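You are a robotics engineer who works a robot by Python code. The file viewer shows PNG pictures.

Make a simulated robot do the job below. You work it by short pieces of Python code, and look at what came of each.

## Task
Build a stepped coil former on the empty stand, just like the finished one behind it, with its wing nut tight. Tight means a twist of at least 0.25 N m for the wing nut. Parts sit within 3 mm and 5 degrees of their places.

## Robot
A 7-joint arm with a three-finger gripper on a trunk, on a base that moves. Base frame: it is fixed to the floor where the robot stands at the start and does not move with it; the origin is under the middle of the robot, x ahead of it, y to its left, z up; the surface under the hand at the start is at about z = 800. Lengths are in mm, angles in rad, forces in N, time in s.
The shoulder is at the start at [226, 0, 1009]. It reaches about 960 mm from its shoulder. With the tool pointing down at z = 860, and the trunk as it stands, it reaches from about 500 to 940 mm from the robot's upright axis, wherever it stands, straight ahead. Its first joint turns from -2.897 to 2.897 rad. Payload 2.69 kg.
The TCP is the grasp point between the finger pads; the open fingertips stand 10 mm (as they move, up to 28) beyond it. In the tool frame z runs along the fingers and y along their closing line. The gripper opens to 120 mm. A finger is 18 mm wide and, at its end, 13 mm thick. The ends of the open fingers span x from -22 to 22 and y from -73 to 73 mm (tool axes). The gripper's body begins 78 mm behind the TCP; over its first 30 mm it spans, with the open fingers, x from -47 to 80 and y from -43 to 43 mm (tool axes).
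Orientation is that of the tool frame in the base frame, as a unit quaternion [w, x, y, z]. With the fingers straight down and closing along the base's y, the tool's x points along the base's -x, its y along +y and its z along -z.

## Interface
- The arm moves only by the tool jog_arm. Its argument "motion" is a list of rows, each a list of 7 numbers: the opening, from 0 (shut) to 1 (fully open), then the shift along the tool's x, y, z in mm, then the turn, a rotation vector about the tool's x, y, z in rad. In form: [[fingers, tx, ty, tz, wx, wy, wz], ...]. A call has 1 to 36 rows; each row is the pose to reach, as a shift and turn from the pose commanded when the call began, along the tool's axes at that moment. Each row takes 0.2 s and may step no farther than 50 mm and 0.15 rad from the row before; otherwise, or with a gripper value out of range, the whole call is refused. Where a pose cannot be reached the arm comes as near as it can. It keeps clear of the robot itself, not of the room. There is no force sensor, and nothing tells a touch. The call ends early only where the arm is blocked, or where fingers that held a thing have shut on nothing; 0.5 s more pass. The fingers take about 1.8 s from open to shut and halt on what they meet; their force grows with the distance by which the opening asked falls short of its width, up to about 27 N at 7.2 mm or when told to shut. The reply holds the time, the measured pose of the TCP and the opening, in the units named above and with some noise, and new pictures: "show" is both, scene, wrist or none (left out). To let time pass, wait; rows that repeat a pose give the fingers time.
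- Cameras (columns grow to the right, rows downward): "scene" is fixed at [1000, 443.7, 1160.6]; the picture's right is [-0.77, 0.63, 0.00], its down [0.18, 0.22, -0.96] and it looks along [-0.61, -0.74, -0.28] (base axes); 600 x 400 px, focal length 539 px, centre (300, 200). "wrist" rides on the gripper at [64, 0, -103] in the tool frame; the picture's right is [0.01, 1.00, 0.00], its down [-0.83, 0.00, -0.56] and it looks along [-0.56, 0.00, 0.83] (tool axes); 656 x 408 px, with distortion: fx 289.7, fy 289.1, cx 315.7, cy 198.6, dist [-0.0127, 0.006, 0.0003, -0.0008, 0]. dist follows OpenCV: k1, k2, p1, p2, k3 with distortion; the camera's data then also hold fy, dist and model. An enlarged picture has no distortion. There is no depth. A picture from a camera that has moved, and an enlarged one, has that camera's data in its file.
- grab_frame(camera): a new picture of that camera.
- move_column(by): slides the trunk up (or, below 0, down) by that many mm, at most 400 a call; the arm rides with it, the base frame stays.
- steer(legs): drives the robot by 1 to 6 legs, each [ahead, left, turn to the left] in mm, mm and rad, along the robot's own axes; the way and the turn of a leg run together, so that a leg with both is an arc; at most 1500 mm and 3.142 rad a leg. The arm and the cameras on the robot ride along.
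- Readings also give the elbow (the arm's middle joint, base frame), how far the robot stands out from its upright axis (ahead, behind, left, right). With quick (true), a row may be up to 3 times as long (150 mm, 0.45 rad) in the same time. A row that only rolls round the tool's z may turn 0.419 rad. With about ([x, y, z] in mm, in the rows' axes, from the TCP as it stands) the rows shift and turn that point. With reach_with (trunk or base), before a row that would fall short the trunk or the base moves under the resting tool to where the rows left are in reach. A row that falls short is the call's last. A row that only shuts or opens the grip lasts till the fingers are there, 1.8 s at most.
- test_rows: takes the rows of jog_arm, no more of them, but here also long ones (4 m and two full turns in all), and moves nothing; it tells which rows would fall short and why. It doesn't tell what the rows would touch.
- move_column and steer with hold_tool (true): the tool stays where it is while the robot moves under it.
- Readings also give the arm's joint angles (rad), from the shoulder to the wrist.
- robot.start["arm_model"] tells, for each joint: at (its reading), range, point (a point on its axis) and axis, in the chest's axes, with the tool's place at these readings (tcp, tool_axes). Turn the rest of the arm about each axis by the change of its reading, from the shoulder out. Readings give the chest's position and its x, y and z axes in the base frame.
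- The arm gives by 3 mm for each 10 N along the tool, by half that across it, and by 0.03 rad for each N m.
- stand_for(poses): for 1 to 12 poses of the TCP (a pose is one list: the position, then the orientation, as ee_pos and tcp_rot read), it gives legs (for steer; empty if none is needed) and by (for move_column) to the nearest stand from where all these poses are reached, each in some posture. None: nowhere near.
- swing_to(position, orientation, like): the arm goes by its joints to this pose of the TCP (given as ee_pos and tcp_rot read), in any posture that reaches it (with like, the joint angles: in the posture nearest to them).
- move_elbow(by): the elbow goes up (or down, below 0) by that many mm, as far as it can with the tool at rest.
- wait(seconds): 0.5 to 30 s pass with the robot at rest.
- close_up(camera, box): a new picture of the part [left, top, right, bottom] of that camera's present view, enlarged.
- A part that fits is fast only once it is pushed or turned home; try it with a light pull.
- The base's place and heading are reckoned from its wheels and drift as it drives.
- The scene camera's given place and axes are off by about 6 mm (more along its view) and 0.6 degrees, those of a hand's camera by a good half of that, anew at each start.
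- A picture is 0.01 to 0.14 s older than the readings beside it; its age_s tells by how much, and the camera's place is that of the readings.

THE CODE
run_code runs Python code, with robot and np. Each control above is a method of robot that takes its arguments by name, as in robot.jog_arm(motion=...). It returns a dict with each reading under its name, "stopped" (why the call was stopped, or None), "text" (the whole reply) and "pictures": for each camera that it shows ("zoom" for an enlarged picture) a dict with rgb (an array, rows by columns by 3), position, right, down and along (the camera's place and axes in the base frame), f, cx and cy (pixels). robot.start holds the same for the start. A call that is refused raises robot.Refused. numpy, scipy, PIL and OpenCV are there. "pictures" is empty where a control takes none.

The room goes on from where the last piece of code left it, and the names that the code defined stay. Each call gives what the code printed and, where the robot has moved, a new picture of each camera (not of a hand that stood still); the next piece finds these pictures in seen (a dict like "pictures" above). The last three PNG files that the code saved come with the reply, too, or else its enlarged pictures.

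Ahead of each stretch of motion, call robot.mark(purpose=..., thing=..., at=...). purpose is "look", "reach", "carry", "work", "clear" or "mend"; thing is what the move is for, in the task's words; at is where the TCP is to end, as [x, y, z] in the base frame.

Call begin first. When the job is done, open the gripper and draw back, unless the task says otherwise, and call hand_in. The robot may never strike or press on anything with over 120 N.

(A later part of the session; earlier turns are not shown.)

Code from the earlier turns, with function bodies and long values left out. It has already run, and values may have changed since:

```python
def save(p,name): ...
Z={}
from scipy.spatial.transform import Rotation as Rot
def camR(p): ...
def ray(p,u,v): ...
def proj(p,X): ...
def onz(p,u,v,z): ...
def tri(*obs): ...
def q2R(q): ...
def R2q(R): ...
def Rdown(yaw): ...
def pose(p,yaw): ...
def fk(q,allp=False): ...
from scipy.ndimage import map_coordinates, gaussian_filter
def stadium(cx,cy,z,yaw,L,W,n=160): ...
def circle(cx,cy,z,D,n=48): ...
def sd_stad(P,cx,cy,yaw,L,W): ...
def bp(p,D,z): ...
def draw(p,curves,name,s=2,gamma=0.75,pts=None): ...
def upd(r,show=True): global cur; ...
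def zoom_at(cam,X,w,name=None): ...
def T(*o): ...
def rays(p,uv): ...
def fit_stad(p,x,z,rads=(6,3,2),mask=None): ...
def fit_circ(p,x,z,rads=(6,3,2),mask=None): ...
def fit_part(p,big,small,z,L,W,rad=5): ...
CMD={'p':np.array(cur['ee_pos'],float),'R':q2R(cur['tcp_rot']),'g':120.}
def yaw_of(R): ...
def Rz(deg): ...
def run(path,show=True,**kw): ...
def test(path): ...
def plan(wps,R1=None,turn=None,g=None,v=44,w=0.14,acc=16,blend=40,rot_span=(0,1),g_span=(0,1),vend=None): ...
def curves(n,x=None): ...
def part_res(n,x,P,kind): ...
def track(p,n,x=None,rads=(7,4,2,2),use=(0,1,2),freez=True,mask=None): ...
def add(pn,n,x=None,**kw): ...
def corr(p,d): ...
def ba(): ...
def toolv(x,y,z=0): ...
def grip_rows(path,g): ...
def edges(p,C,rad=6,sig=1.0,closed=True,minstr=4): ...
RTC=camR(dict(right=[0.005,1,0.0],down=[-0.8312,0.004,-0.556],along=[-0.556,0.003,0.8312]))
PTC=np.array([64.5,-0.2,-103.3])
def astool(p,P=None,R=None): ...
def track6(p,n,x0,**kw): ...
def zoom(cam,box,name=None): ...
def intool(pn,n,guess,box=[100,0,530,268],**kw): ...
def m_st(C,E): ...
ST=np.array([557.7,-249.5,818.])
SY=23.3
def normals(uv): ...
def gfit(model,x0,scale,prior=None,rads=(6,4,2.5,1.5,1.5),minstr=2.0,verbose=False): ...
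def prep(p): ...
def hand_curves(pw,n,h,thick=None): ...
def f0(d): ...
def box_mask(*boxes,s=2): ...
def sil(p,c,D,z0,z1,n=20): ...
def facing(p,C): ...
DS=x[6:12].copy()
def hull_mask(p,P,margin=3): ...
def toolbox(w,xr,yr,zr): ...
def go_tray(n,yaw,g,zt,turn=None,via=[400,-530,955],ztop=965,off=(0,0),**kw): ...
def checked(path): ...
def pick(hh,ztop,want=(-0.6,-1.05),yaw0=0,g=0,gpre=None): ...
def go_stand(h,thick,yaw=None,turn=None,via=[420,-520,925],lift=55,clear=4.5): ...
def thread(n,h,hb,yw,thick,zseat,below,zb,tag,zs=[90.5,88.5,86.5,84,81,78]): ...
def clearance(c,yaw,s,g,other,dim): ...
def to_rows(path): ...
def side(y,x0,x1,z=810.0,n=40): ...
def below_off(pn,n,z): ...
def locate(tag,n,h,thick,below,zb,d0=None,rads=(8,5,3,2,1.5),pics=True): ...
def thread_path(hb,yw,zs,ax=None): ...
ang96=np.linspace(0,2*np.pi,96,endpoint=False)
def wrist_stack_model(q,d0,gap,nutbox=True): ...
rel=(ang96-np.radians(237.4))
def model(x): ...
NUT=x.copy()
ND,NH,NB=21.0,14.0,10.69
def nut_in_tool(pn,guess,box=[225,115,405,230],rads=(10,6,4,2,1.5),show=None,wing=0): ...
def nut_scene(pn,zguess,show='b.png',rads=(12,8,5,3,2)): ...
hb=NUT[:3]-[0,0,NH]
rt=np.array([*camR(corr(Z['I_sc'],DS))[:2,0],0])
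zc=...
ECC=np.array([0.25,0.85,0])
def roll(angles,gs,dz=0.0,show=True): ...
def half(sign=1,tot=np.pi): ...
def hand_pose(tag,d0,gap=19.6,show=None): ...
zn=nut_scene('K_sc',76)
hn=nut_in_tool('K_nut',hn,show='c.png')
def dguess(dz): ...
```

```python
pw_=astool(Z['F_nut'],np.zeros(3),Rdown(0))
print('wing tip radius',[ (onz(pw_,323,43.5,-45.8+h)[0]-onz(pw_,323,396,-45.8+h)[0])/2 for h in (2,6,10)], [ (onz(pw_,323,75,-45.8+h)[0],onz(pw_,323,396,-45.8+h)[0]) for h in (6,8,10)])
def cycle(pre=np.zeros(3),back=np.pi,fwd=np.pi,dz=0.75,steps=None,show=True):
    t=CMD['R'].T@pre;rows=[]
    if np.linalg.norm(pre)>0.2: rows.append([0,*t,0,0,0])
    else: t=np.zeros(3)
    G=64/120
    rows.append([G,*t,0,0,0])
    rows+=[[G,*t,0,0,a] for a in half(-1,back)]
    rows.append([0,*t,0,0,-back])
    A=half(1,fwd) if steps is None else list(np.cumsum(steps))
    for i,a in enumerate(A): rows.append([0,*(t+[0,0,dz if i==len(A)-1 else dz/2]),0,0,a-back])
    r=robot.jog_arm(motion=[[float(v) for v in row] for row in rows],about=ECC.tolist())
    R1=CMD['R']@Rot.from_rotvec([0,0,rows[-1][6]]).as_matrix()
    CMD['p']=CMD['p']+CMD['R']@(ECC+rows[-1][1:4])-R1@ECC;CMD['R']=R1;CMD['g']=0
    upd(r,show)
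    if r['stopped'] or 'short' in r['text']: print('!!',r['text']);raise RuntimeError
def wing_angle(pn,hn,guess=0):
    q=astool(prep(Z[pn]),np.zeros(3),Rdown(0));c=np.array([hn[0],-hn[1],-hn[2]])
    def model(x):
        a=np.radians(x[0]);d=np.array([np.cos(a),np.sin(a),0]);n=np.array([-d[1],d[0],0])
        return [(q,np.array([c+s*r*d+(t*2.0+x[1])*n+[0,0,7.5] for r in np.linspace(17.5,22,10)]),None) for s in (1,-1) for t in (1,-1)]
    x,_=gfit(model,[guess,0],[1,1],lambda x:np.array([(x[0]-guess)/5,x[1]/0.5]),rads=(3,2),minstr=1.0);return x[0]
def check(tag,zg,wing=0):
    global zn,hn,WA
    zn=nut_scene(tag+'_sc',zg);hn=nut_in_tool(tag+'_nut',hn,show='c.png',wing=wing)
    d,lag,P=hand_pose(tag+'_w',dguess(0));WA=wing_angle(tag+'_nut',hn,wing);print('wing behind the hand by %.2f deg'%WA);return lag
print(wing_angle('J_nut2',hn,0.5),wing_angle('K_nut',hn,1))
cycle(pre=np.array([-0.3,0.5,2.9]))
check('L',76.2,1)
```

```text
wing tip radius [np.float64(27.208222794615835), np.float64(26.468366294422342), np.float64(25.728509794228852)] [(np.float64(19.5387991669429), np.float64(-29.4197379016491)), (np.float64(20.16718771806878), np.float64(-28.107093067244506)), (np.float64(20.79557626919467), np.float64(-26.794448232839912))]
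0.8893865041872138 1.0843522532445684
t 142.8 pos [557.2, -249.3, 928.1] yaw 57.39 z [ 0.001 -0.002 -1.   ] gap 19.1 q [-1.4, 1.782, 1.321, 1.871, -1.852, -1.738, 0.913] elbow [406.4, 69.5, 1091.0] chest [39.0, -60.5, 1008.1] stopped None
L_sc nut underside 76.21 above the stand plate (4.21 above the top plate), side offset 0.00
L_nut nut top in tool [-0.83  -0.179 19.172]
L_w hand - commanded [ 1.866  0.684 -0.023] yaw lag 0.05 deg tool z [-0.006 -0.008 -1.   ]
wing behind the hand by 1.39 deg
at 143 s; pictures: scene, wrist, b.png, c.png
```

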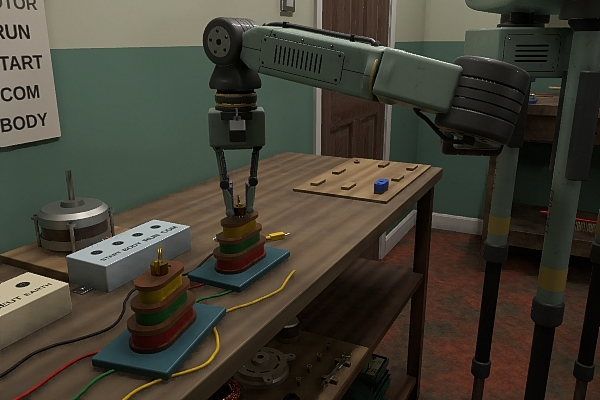

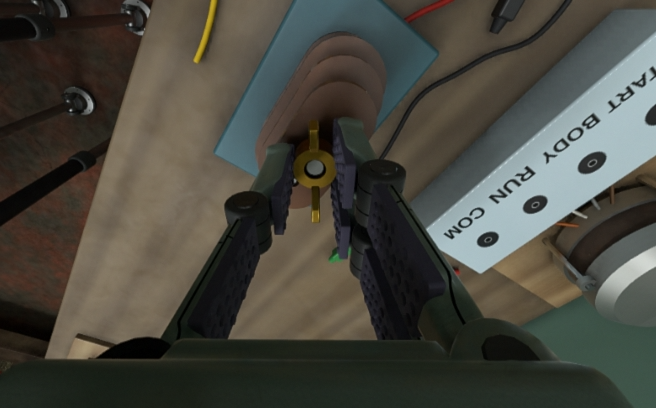

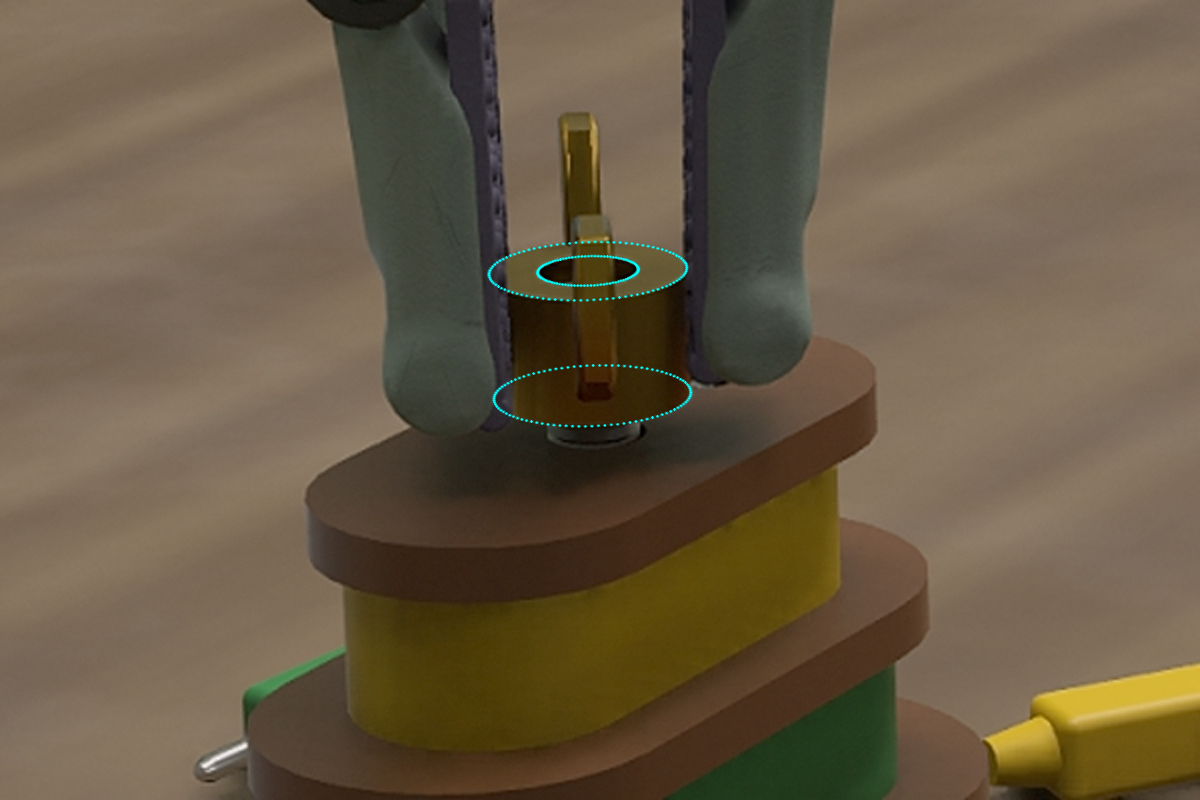

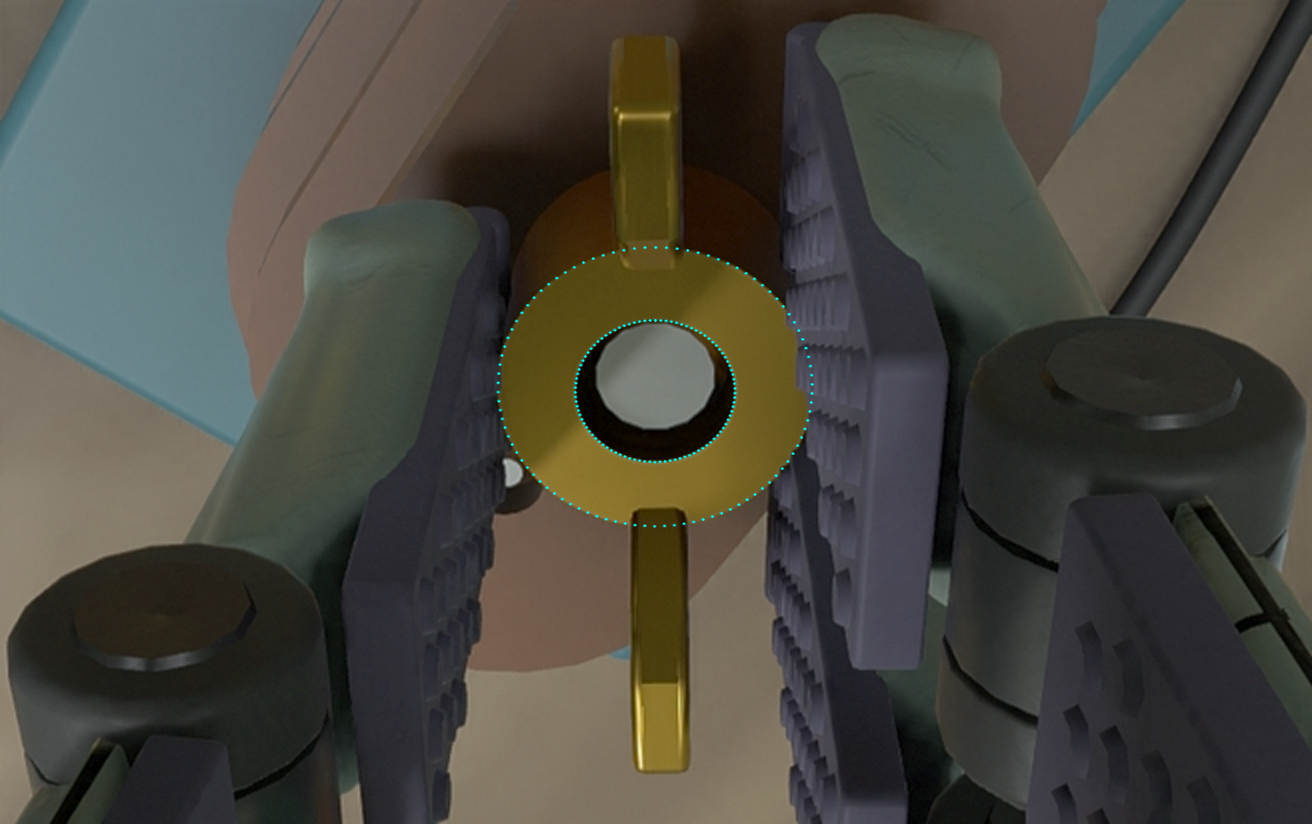

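```python
LAGS=[]
for k in range(5):
    z0=zn;cycle(show=False);print(cur['clock'],cur['finger_gap'],cur['joint angles'])
    LAGS.append(check('M%d'%k,zn-0.75,WA))
    if abs(z0-zn-0.75)>0.15 or abs(WA)>6 or abs(hn[2]-19.1)>1.2: print('stop');break
```

```text
149.7 19.1 [-1.396, 1.763, 1.309, 1.874, -1.834, -1.754, 0.902]
M0_sc nut underside 75.45 above the stand plate (3.45 above the top plate), side offset 0.01
M0_nut nut top in tool [-0.807 -0.155 18.659]
M0_w hand - commanded [ 1.792  0.664 -0.414] yaw lag 0.26 deg tool z [-0.003 -0.006 -1.   ]
wing behind the hand by 1.29 deg
156.3 19.5 [-1.4, 1.782, 1.326, 1.874, -1.848, -1.735, 0.911]
M1_sc nut underside 74.71 above the stand plate (2.71 above the top plate), side offset 0.02
M1_nut nut top in tool [-0.674 -0.209 18.256]
M1_w hand - commanded [ 1.801  0.477 -0.871] yaw lag 0.24 deg tool z [-0.006 -0.006 -1.   ]
wing behind the hand by 1.49 deg
163.1 19.5 [-1.4, 1.772, 1.321, 1.876, -1.843, -1.74, 0.911]
M2_sc nut underside 73.95 above the stand plate (1.95 above the top plate), side offset 0.01
M2_nut nut top in tool [-0.729 -0.197 18.297]
M2_w hand - commanded [ 1.808  0.557 -0.855] yaw lag 0.01 deg tool z [-0.006 -0.008 -1.   ]
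wing behind the hand by 1.81 deg
169.8 19.5 [-1.395, 1.754, 1.311, 1.878, -1.826, -1.759, 0.906]
M3_sc nut underside 73.21 above the stand plate (1.21 above the top plate), side offset 0.01
M3_nut nut top in tool [-1.353 -0.224 17.747]
M3_w hand - commanded [ 2.193  1.099 -1.143] yaw lag -0.06 deg tool z [-0.003 -0.003 -1.   ]
wing behind the hand by 1.65 deg
stop
at 170 s; pictures: scene, wrist, b.png, c.png
```

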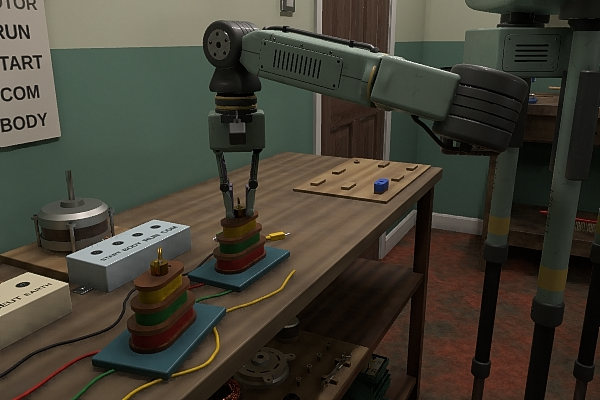

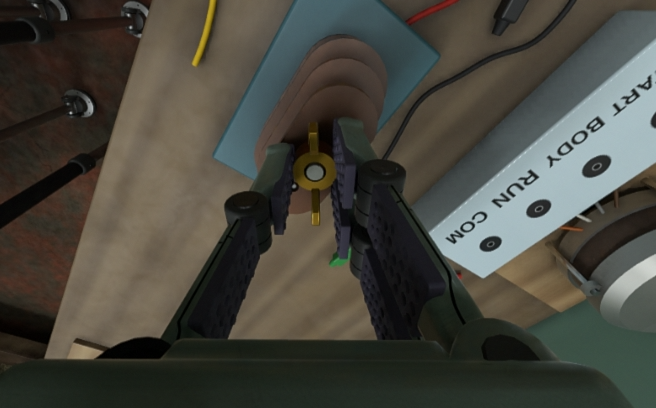

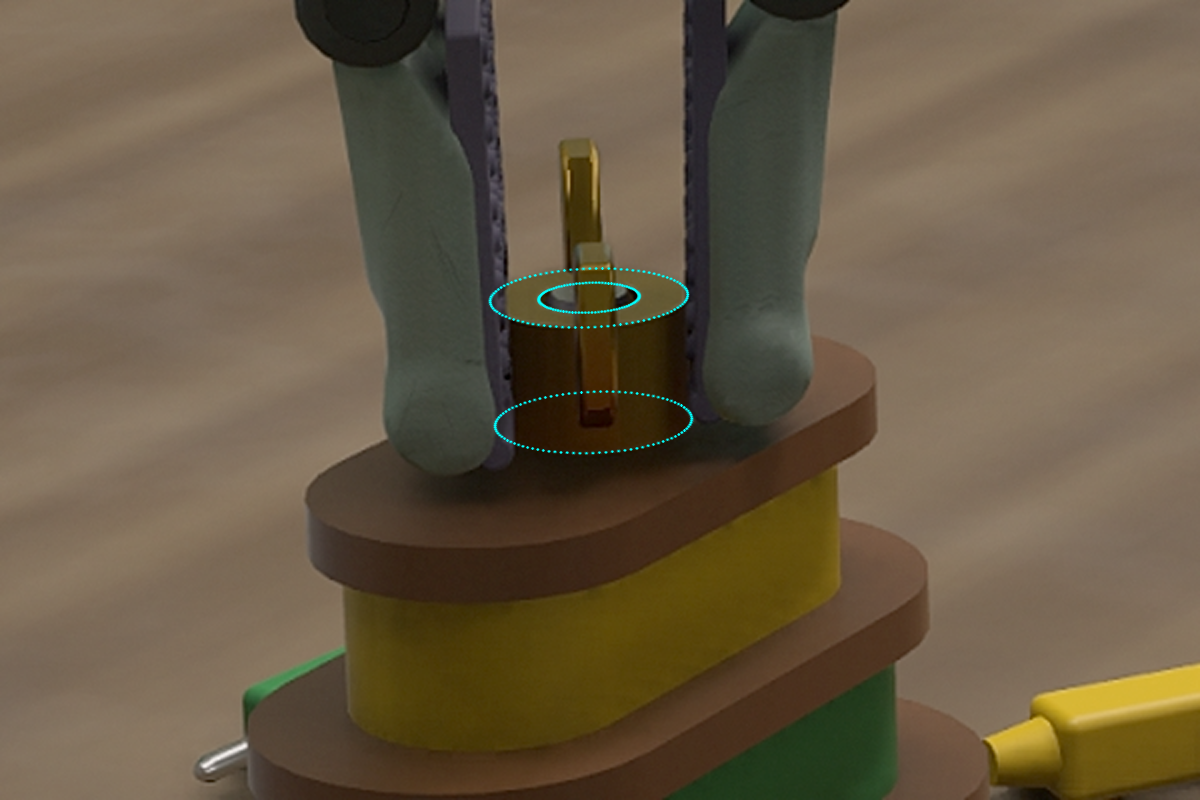

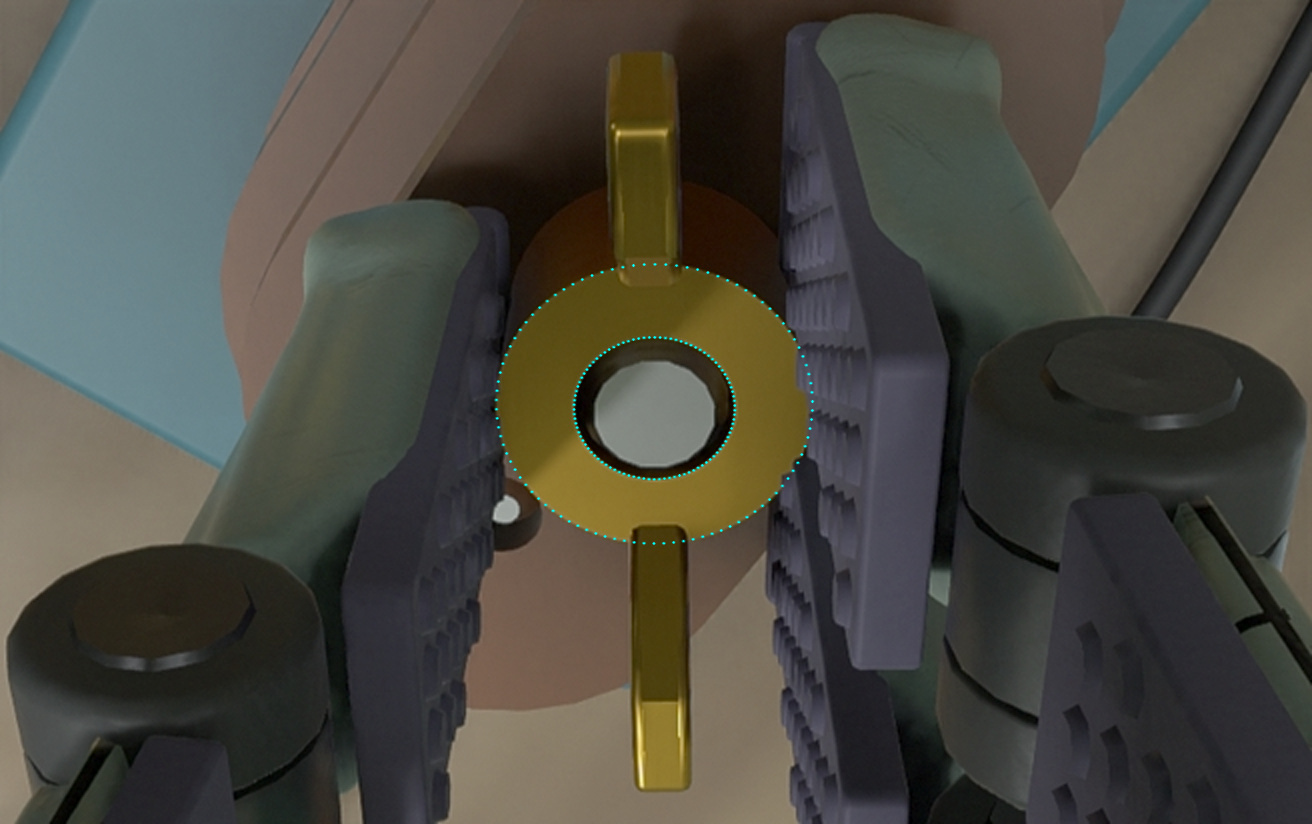

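```python
cycle(dz=0.0)
LAGS.append(check('N',zn-0.75,WA));print(LAGS)
```

```text
t 176.4 pos [557.4, -249.2, 922.2] yaw 57.13 z [ 0.003 -0.001 -1.   ] gap 19.2 q [-1.398, 1.763, 1.316, 1.878, -1.834, -1.747, 0.908] elbow [409.2, 71.4, 1085.6] chest [39.5, -60.5, 1007.7] stopped None
N_sc nut underside 72.46 above the stand plate (0.46 above the top plate), side offset 0.03
N_nut nut top in tool [-0.759 -0.175 18.154]
N_w hand - commanded [ 1.845  0.652 -1.562] yaw lag -0.05 deg tool z [-0.004 -0.006 -1.   ]
wing behind the hand by 1.50 deg
[np.float64(0.26202142964407926), np.float64(0.2400290475793554), np.float64(0.013849567484555791), np.float64(-0.057156138646803356), np.float64(-0.04667602007134519)]
at 176 s; pictures: scene, wrist, b.png, c.png
```

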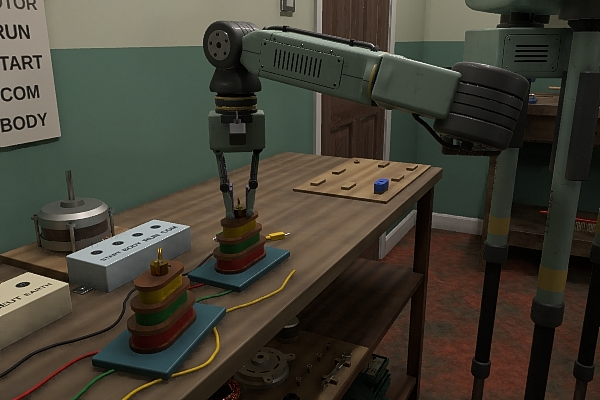

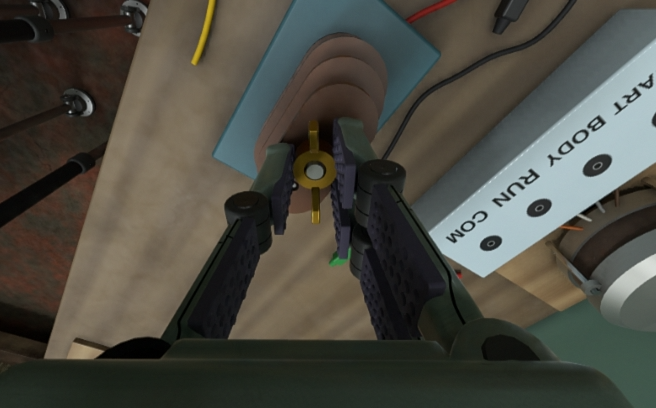

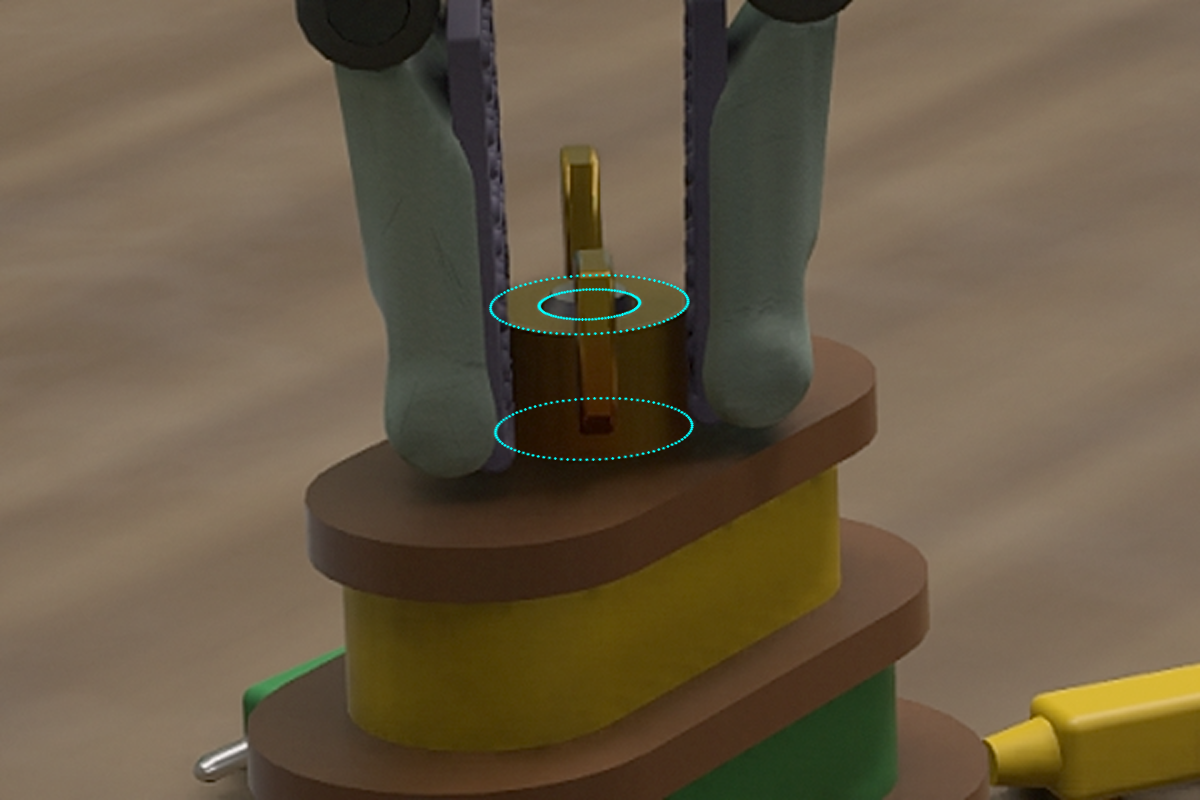

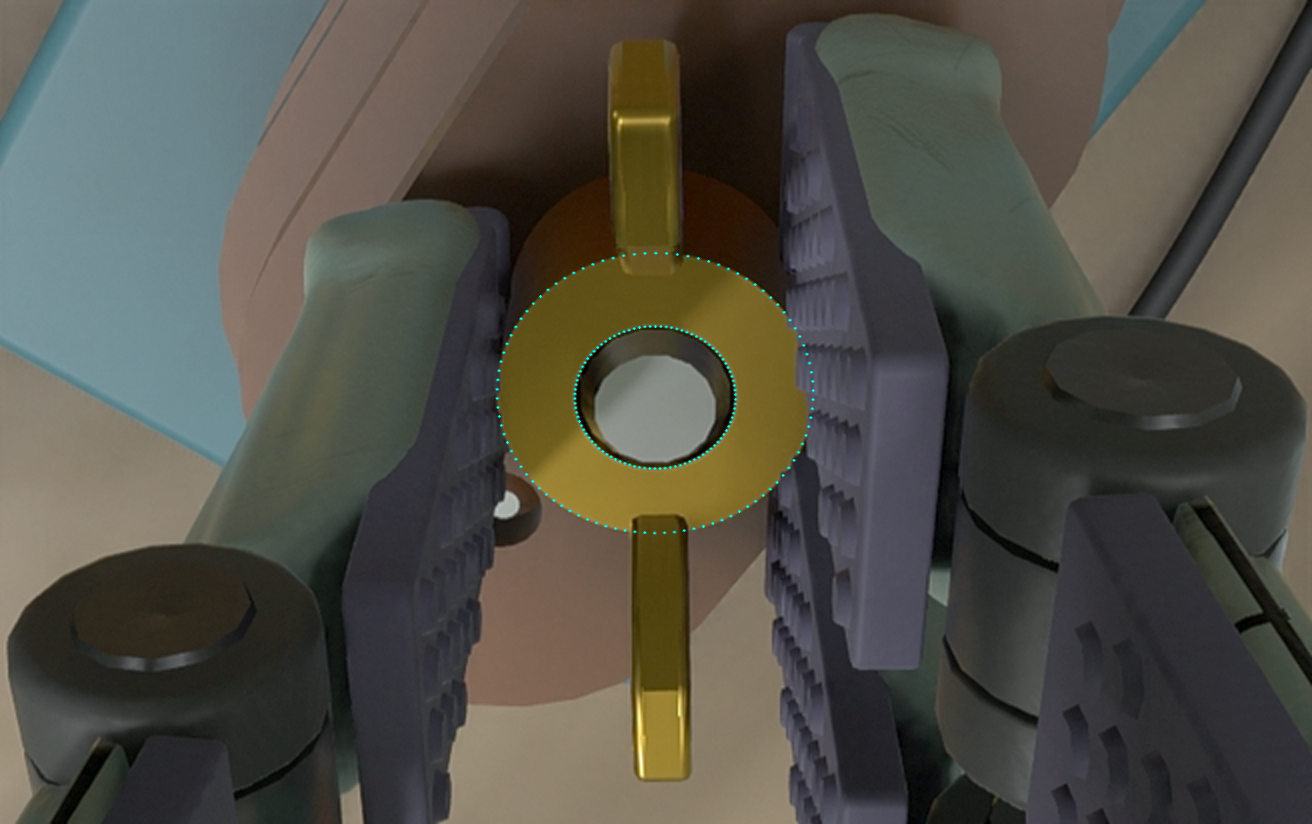

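```python
cycle(dz=0.0,steps=[.14,.3,.38,.38,.3,.16,.09])
def check2(tag,wing):
    global hn,WA,dlast
    hn=nut_in_tool(tag+'_nut',hn,show='c.png',wing=wing)
    dlast,lag,P=hand_pose(tag+'_w',dguess(-1.2),show='a.png')
    # wing angle, by a coarse search first
    q=astool(prep(Z[tag+'_nut']),np.zeros(3),Rdown(0));c=np.array([hn[0],-hn[1],-hn[2]])
    g=np.sqrt(sum(np.gradient(c_,axis=1)**2 for c_ in q['_g1.0']));best=[]
    A=np.arange(-4,30,0.25)
    for a in np.radians(A):
        d=np.array([np.cos(a),np.sin(a),0]);n=np.array([-d[1],d[0],0])
        uv=proj(q,np.array([c+s*r*d+t*1.8*n+[0,0,7.5] for r in np.linspace(17.5,22,10) for s in (1,-1) for t in (1,-1)]))
        best.append(np.sqrt(map_coordinates(g,[uv[:,1]-.5,uv[:,0]-.5],order=1)).mean())
    WA=wing_angle(tag+'_nut',hn,A[np.argmax(best)])
    yc=yaw_of(CMD['R'])%360
    print('commanded yaw %.2f, hand lag %.2f, wing slip %.2f, nut yaw %.2f, gap %.1f'%(yc,lag,WA,yc+lag+WA,cur['finger_gap']))
    draw(zoom('scene',[200,188,280,241],tag+'_sc'),[],'b.png')
    return lag
check2('O',WA)
```

```text
t 182.4 pos [557.6, -250.1, 923.3] yaw 137.08 z [ 0.004 -0.001 -1.   ] gap 19.5 q [-1.396, 1.77, 1.319, 1.874, -1.838, -1.742, -0.485] elbow [409.6, 70.0, 1089.1] chest [39.4, -60.6, 1007.6] stopped None
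O_nut nut top in tool [-0.567 -0.222 18.689]
O_w hand - commanded [ 0.564  1.516 -1.58 ] yaw lag 0.10 deg tool z [ 0.001 -0.008 -1.   ]
commanded yaw 137.13, hand lag 0.10, wing slip 1.58, nut yaw 138.81, gap 19.5
at 182 s; pictures: scene, wrist, c.png, a.png, b.png
```

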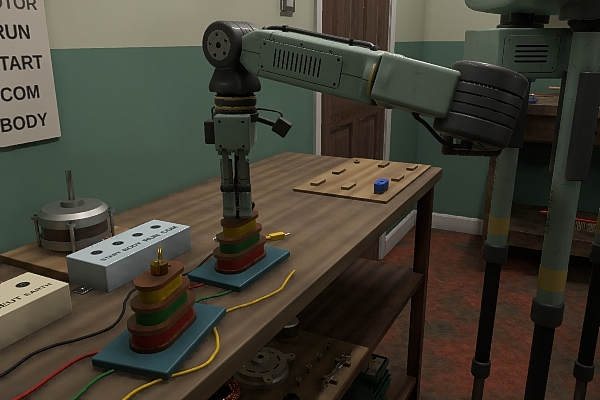

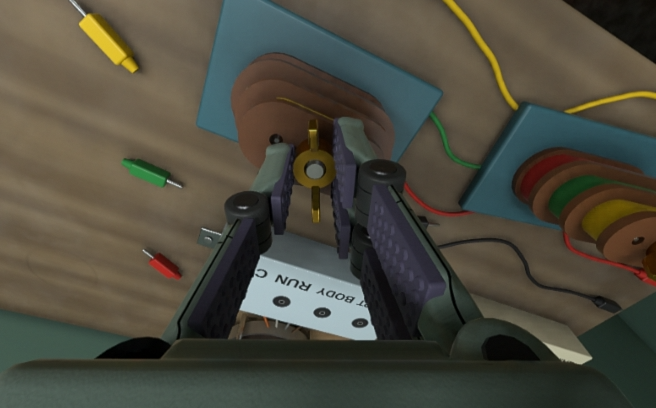

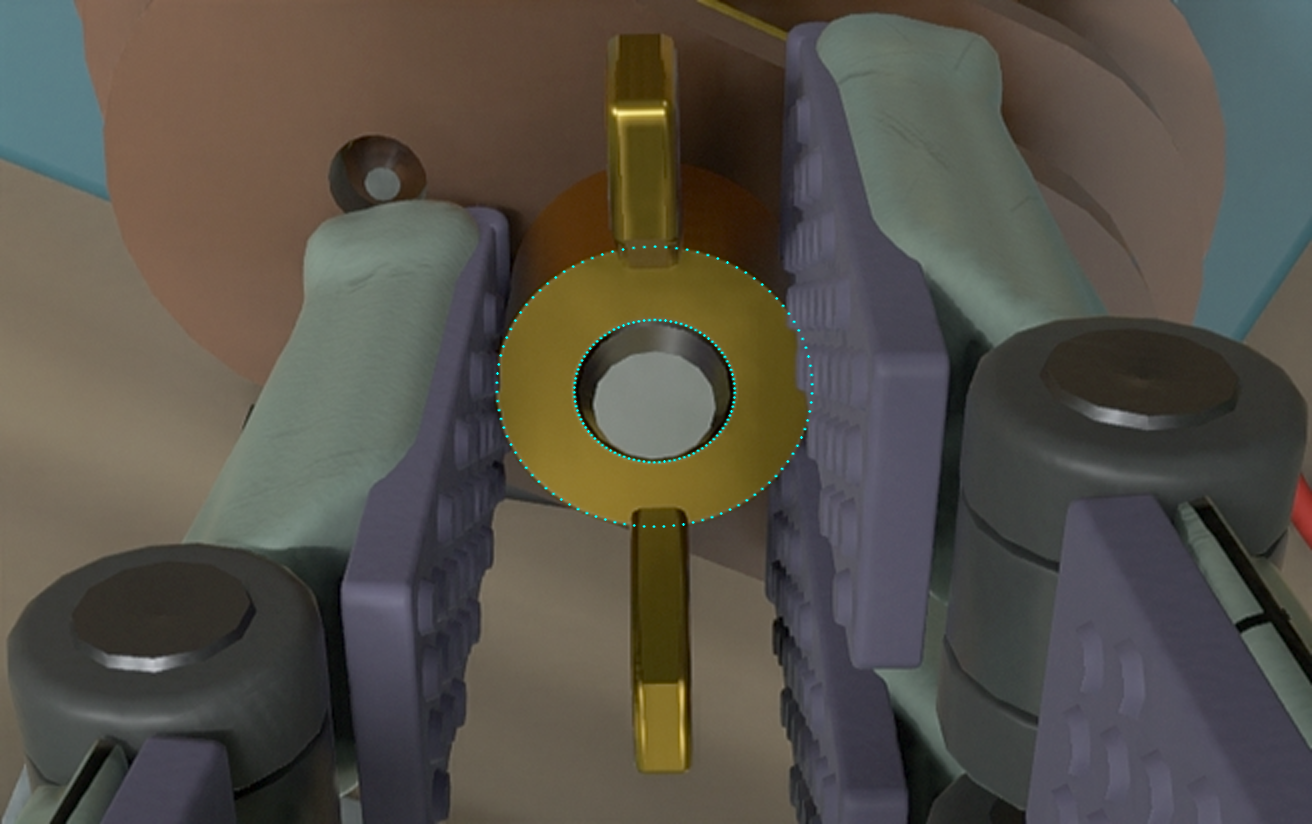

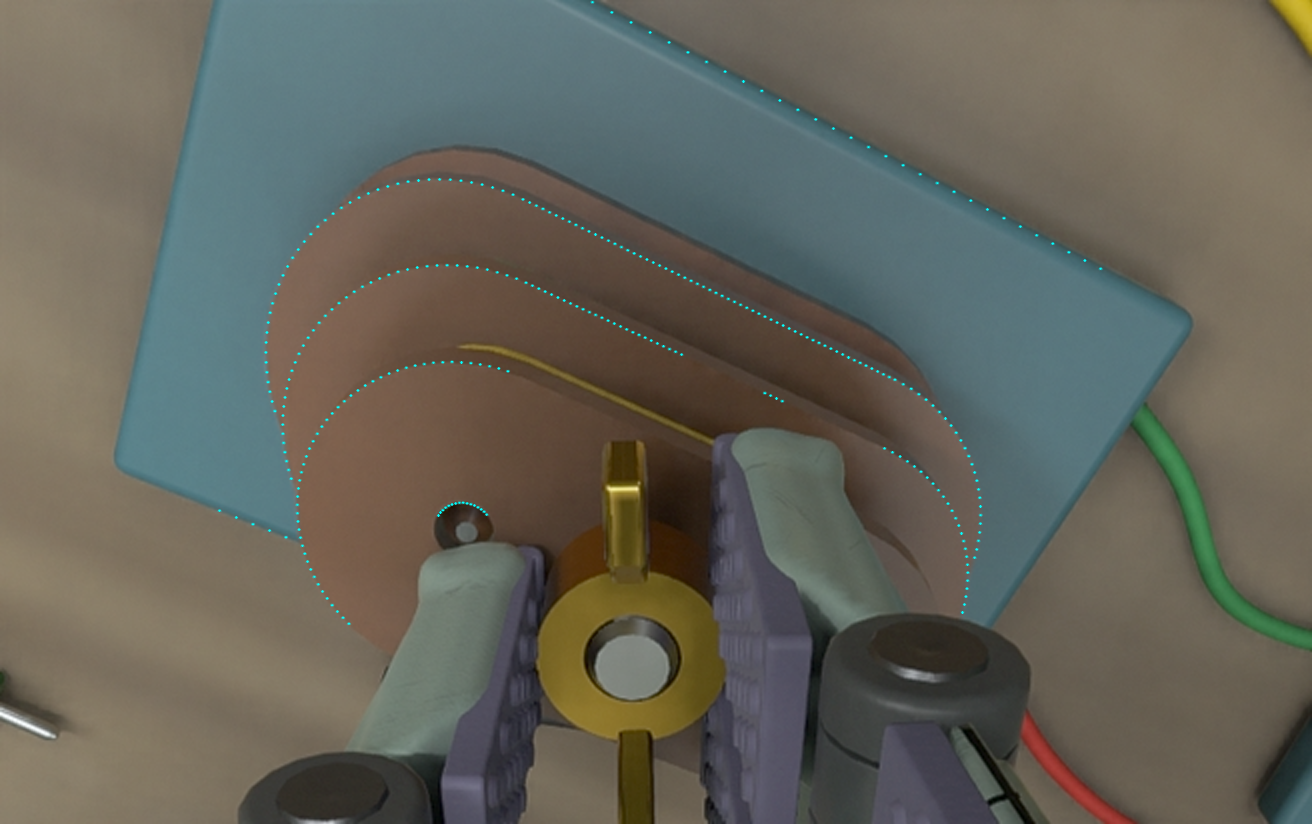

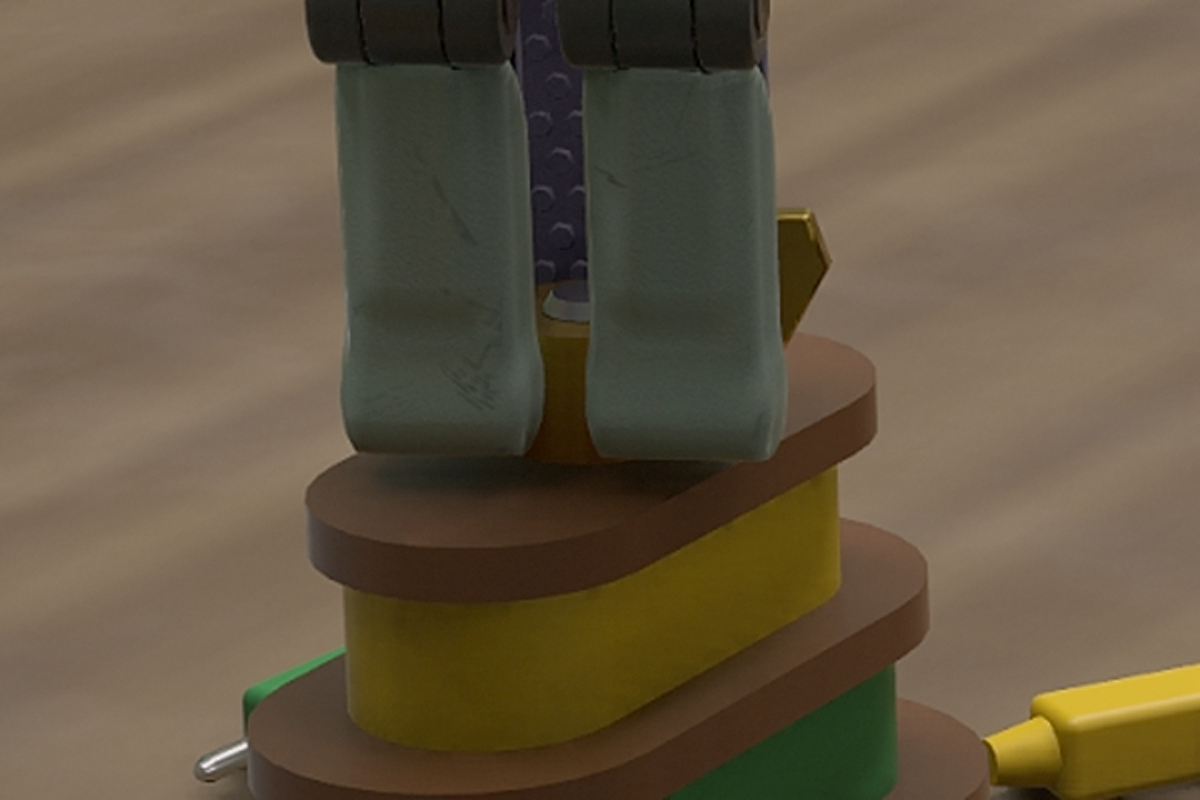

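```python
TL=[]
for k in range(4):
    roll([0.08,0.18,0.26],0,show=False)
    lag=check2('P%d'%k,WA);TL.append((yaw_of(CMD['R']),lag,WA))
    if WA>3.5 or lag>0.8: break
```

```text
P0_nut nut top in tool [-0.548 -0.2   18.631]
P0_w hand - commanded [ 0.942  1.409 -1.581] yaw lag 0.07 deg tool z [-0.002 -0.008 -1.   ]
commanded yaw 122.24, hand lag 0.07, wing slip 1.03, nut yaw 123.34, gap 19.5
P1_nut nut top in tool [-0.557 -0.22  18.626]
P1_w hand - commanded [ 1.317  1.414 -1.569] yaw lag -0.09 deg tool z [-0.004 -0.01  -1.   ]
commanded yaw 107.34, hand lag -0.09, wing slip 1.03, nut yaw 108.28, gap 19.5
P2_nut nut top in tool [-0.55  -0.221 18.603]
P2_w hand - commanded [ 1.621  1.252 -1.627] yaw lag 0.16 deg tool z [-0.006 -0.011 -1.   ]
commanded yaw 92.44, hand lag 0.16, wing slip 1.01, nut yaw 93.61, gap 19.5
P3_nut nut top in tool [-0.613 -0.232 18.683]
P3_w hand - commanded [ 1.8    0.936 -1.735] yaw lag 0.13 deg tool z [-0.008 -0.01  -1.   ]
commanded yaw 77.54, hand lag 0.13, wing slip 2.45, nut yaw 80.13, gap 19.5
at 187 s; pictures: scene, wrist, c.png, a.png, b.png
```

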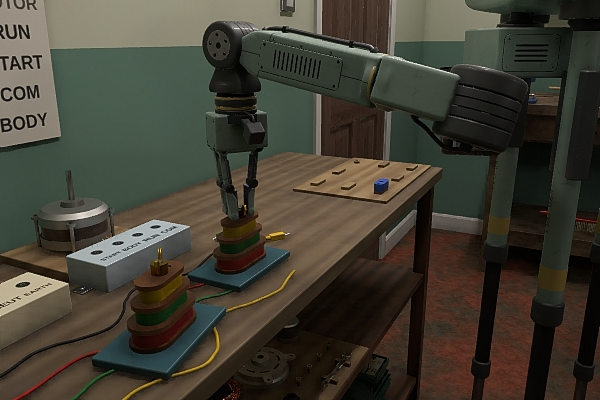

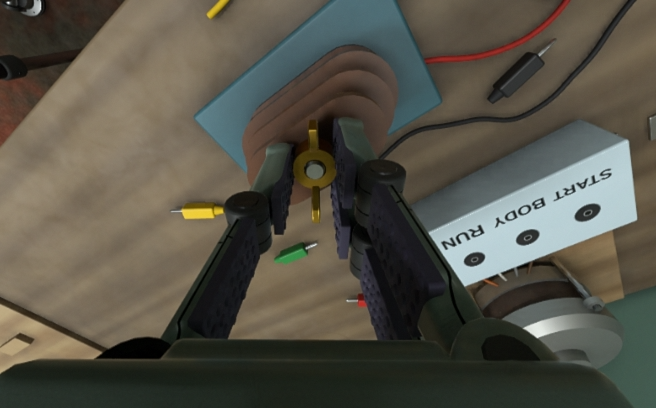

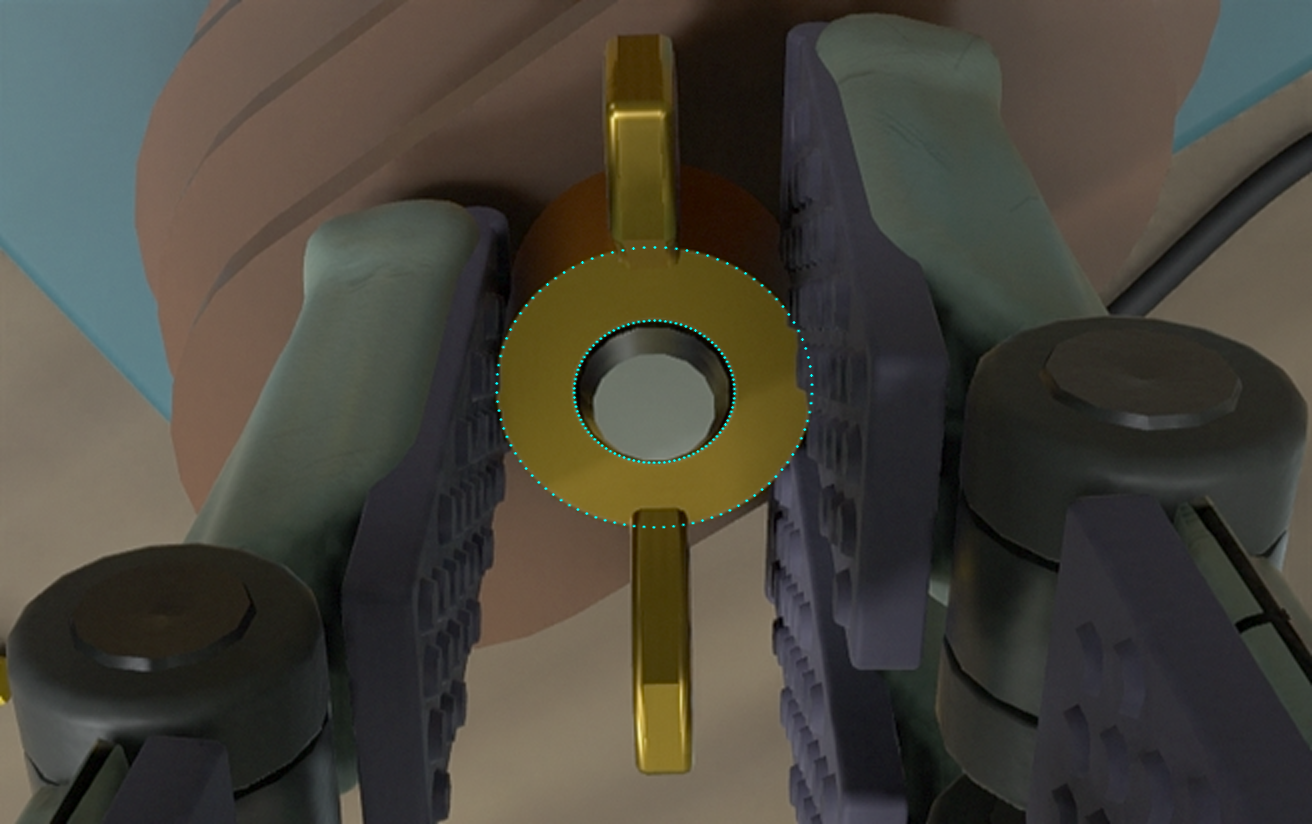

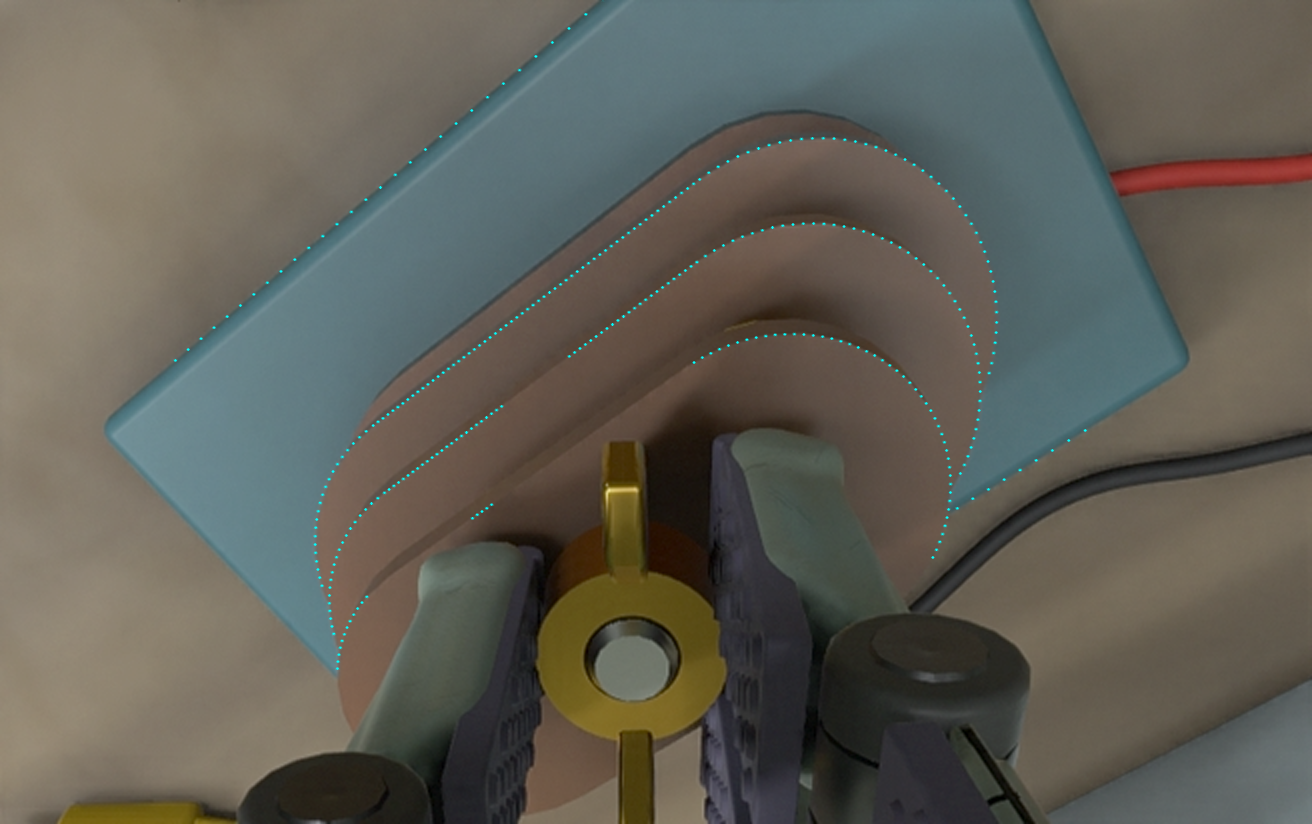

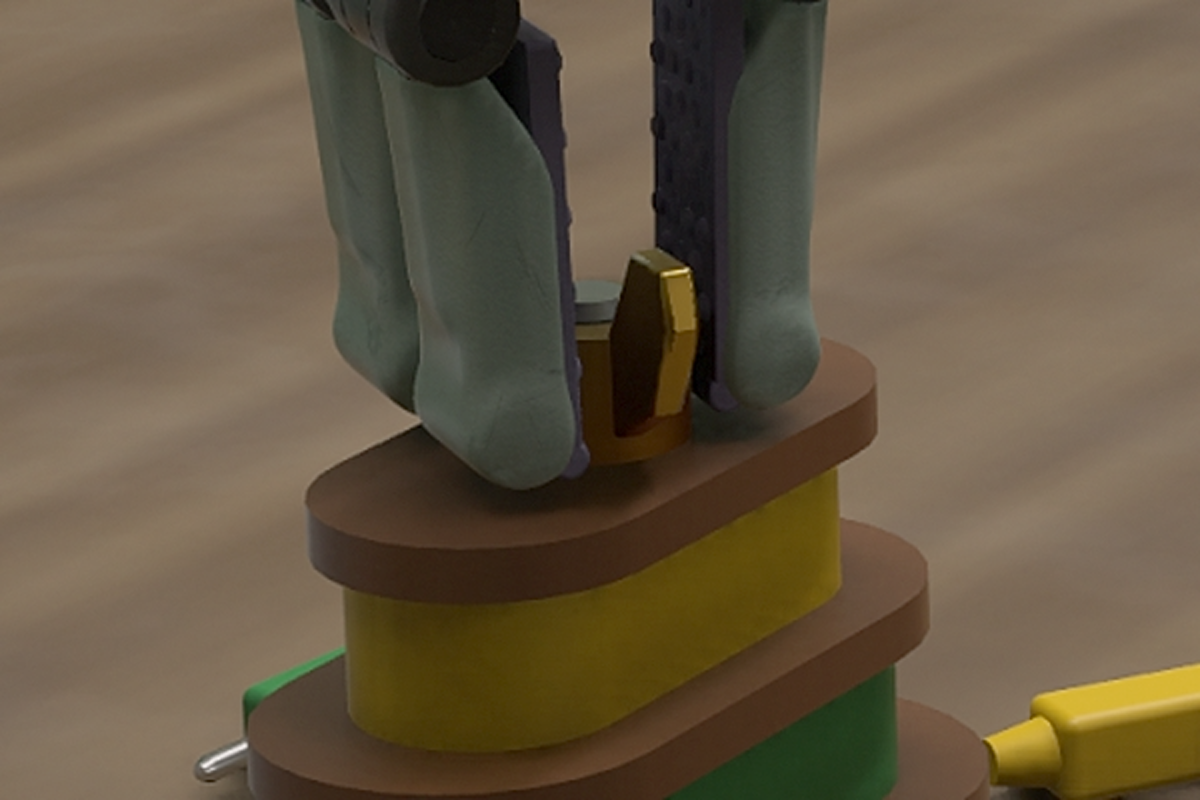

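```python
for k in range(4,7):
    roll([0.07,0.15,0.21],0,show=False)
    lag=check2('P%d'%k,WA);TL.append((yaw_of(CMD['R']),lag,WA));print(cur['joint angles'])
    if WA>4.5 or lag>0.7: break
```

```text
P4_nut nut top in tool [-0.759 -0.257 18.821]
P4_w hand - commanded [ 2.009  0.668 -1.759] yaw lag 0.43 deg tool z [-0.013 -0.008 -1.   ]
commanded yaw 65.51, hand lag 0.43, wing slip 2.89, nut yaw 68.84, gap 19.5
[-1.401, 1.785, 1.337, 1.873, -1.855, -1.724, 0.768]
P5_nut nut top in tool [-0.941 -0.223 18.754]
P5_w hand - commanded [ 2.054  0.613 -1.586] yaw lag 0.39 deg tool z [-0.01  -0.006 -1.   ]
commanded yaw 53.48, hand lag 0.39, wing slip 3.69, nut yaw 57.57, gap 19.3
[-1.4, 1.773, 1.326, 1.874, -1.845, -1.738, 0.974]
P6_nut nut top in tool [-1.159 -0.279 18.871]
P6_w hand - commanded [ 2.194  0.248 -1.821] yaw lag 0.23 deg tool z [-0.009 -0.003 -1.   ]
commanded yaw 41.45, hand lag 0.23, wing slip 6.57, nut yaw 48.25, gap 19.7
[-1.395, 1.761, 1.318, 1.873, -1.834, -1.752, 1.183]
at 190 s; pictures: scene, wrist, c.png, a.png, b.png
```

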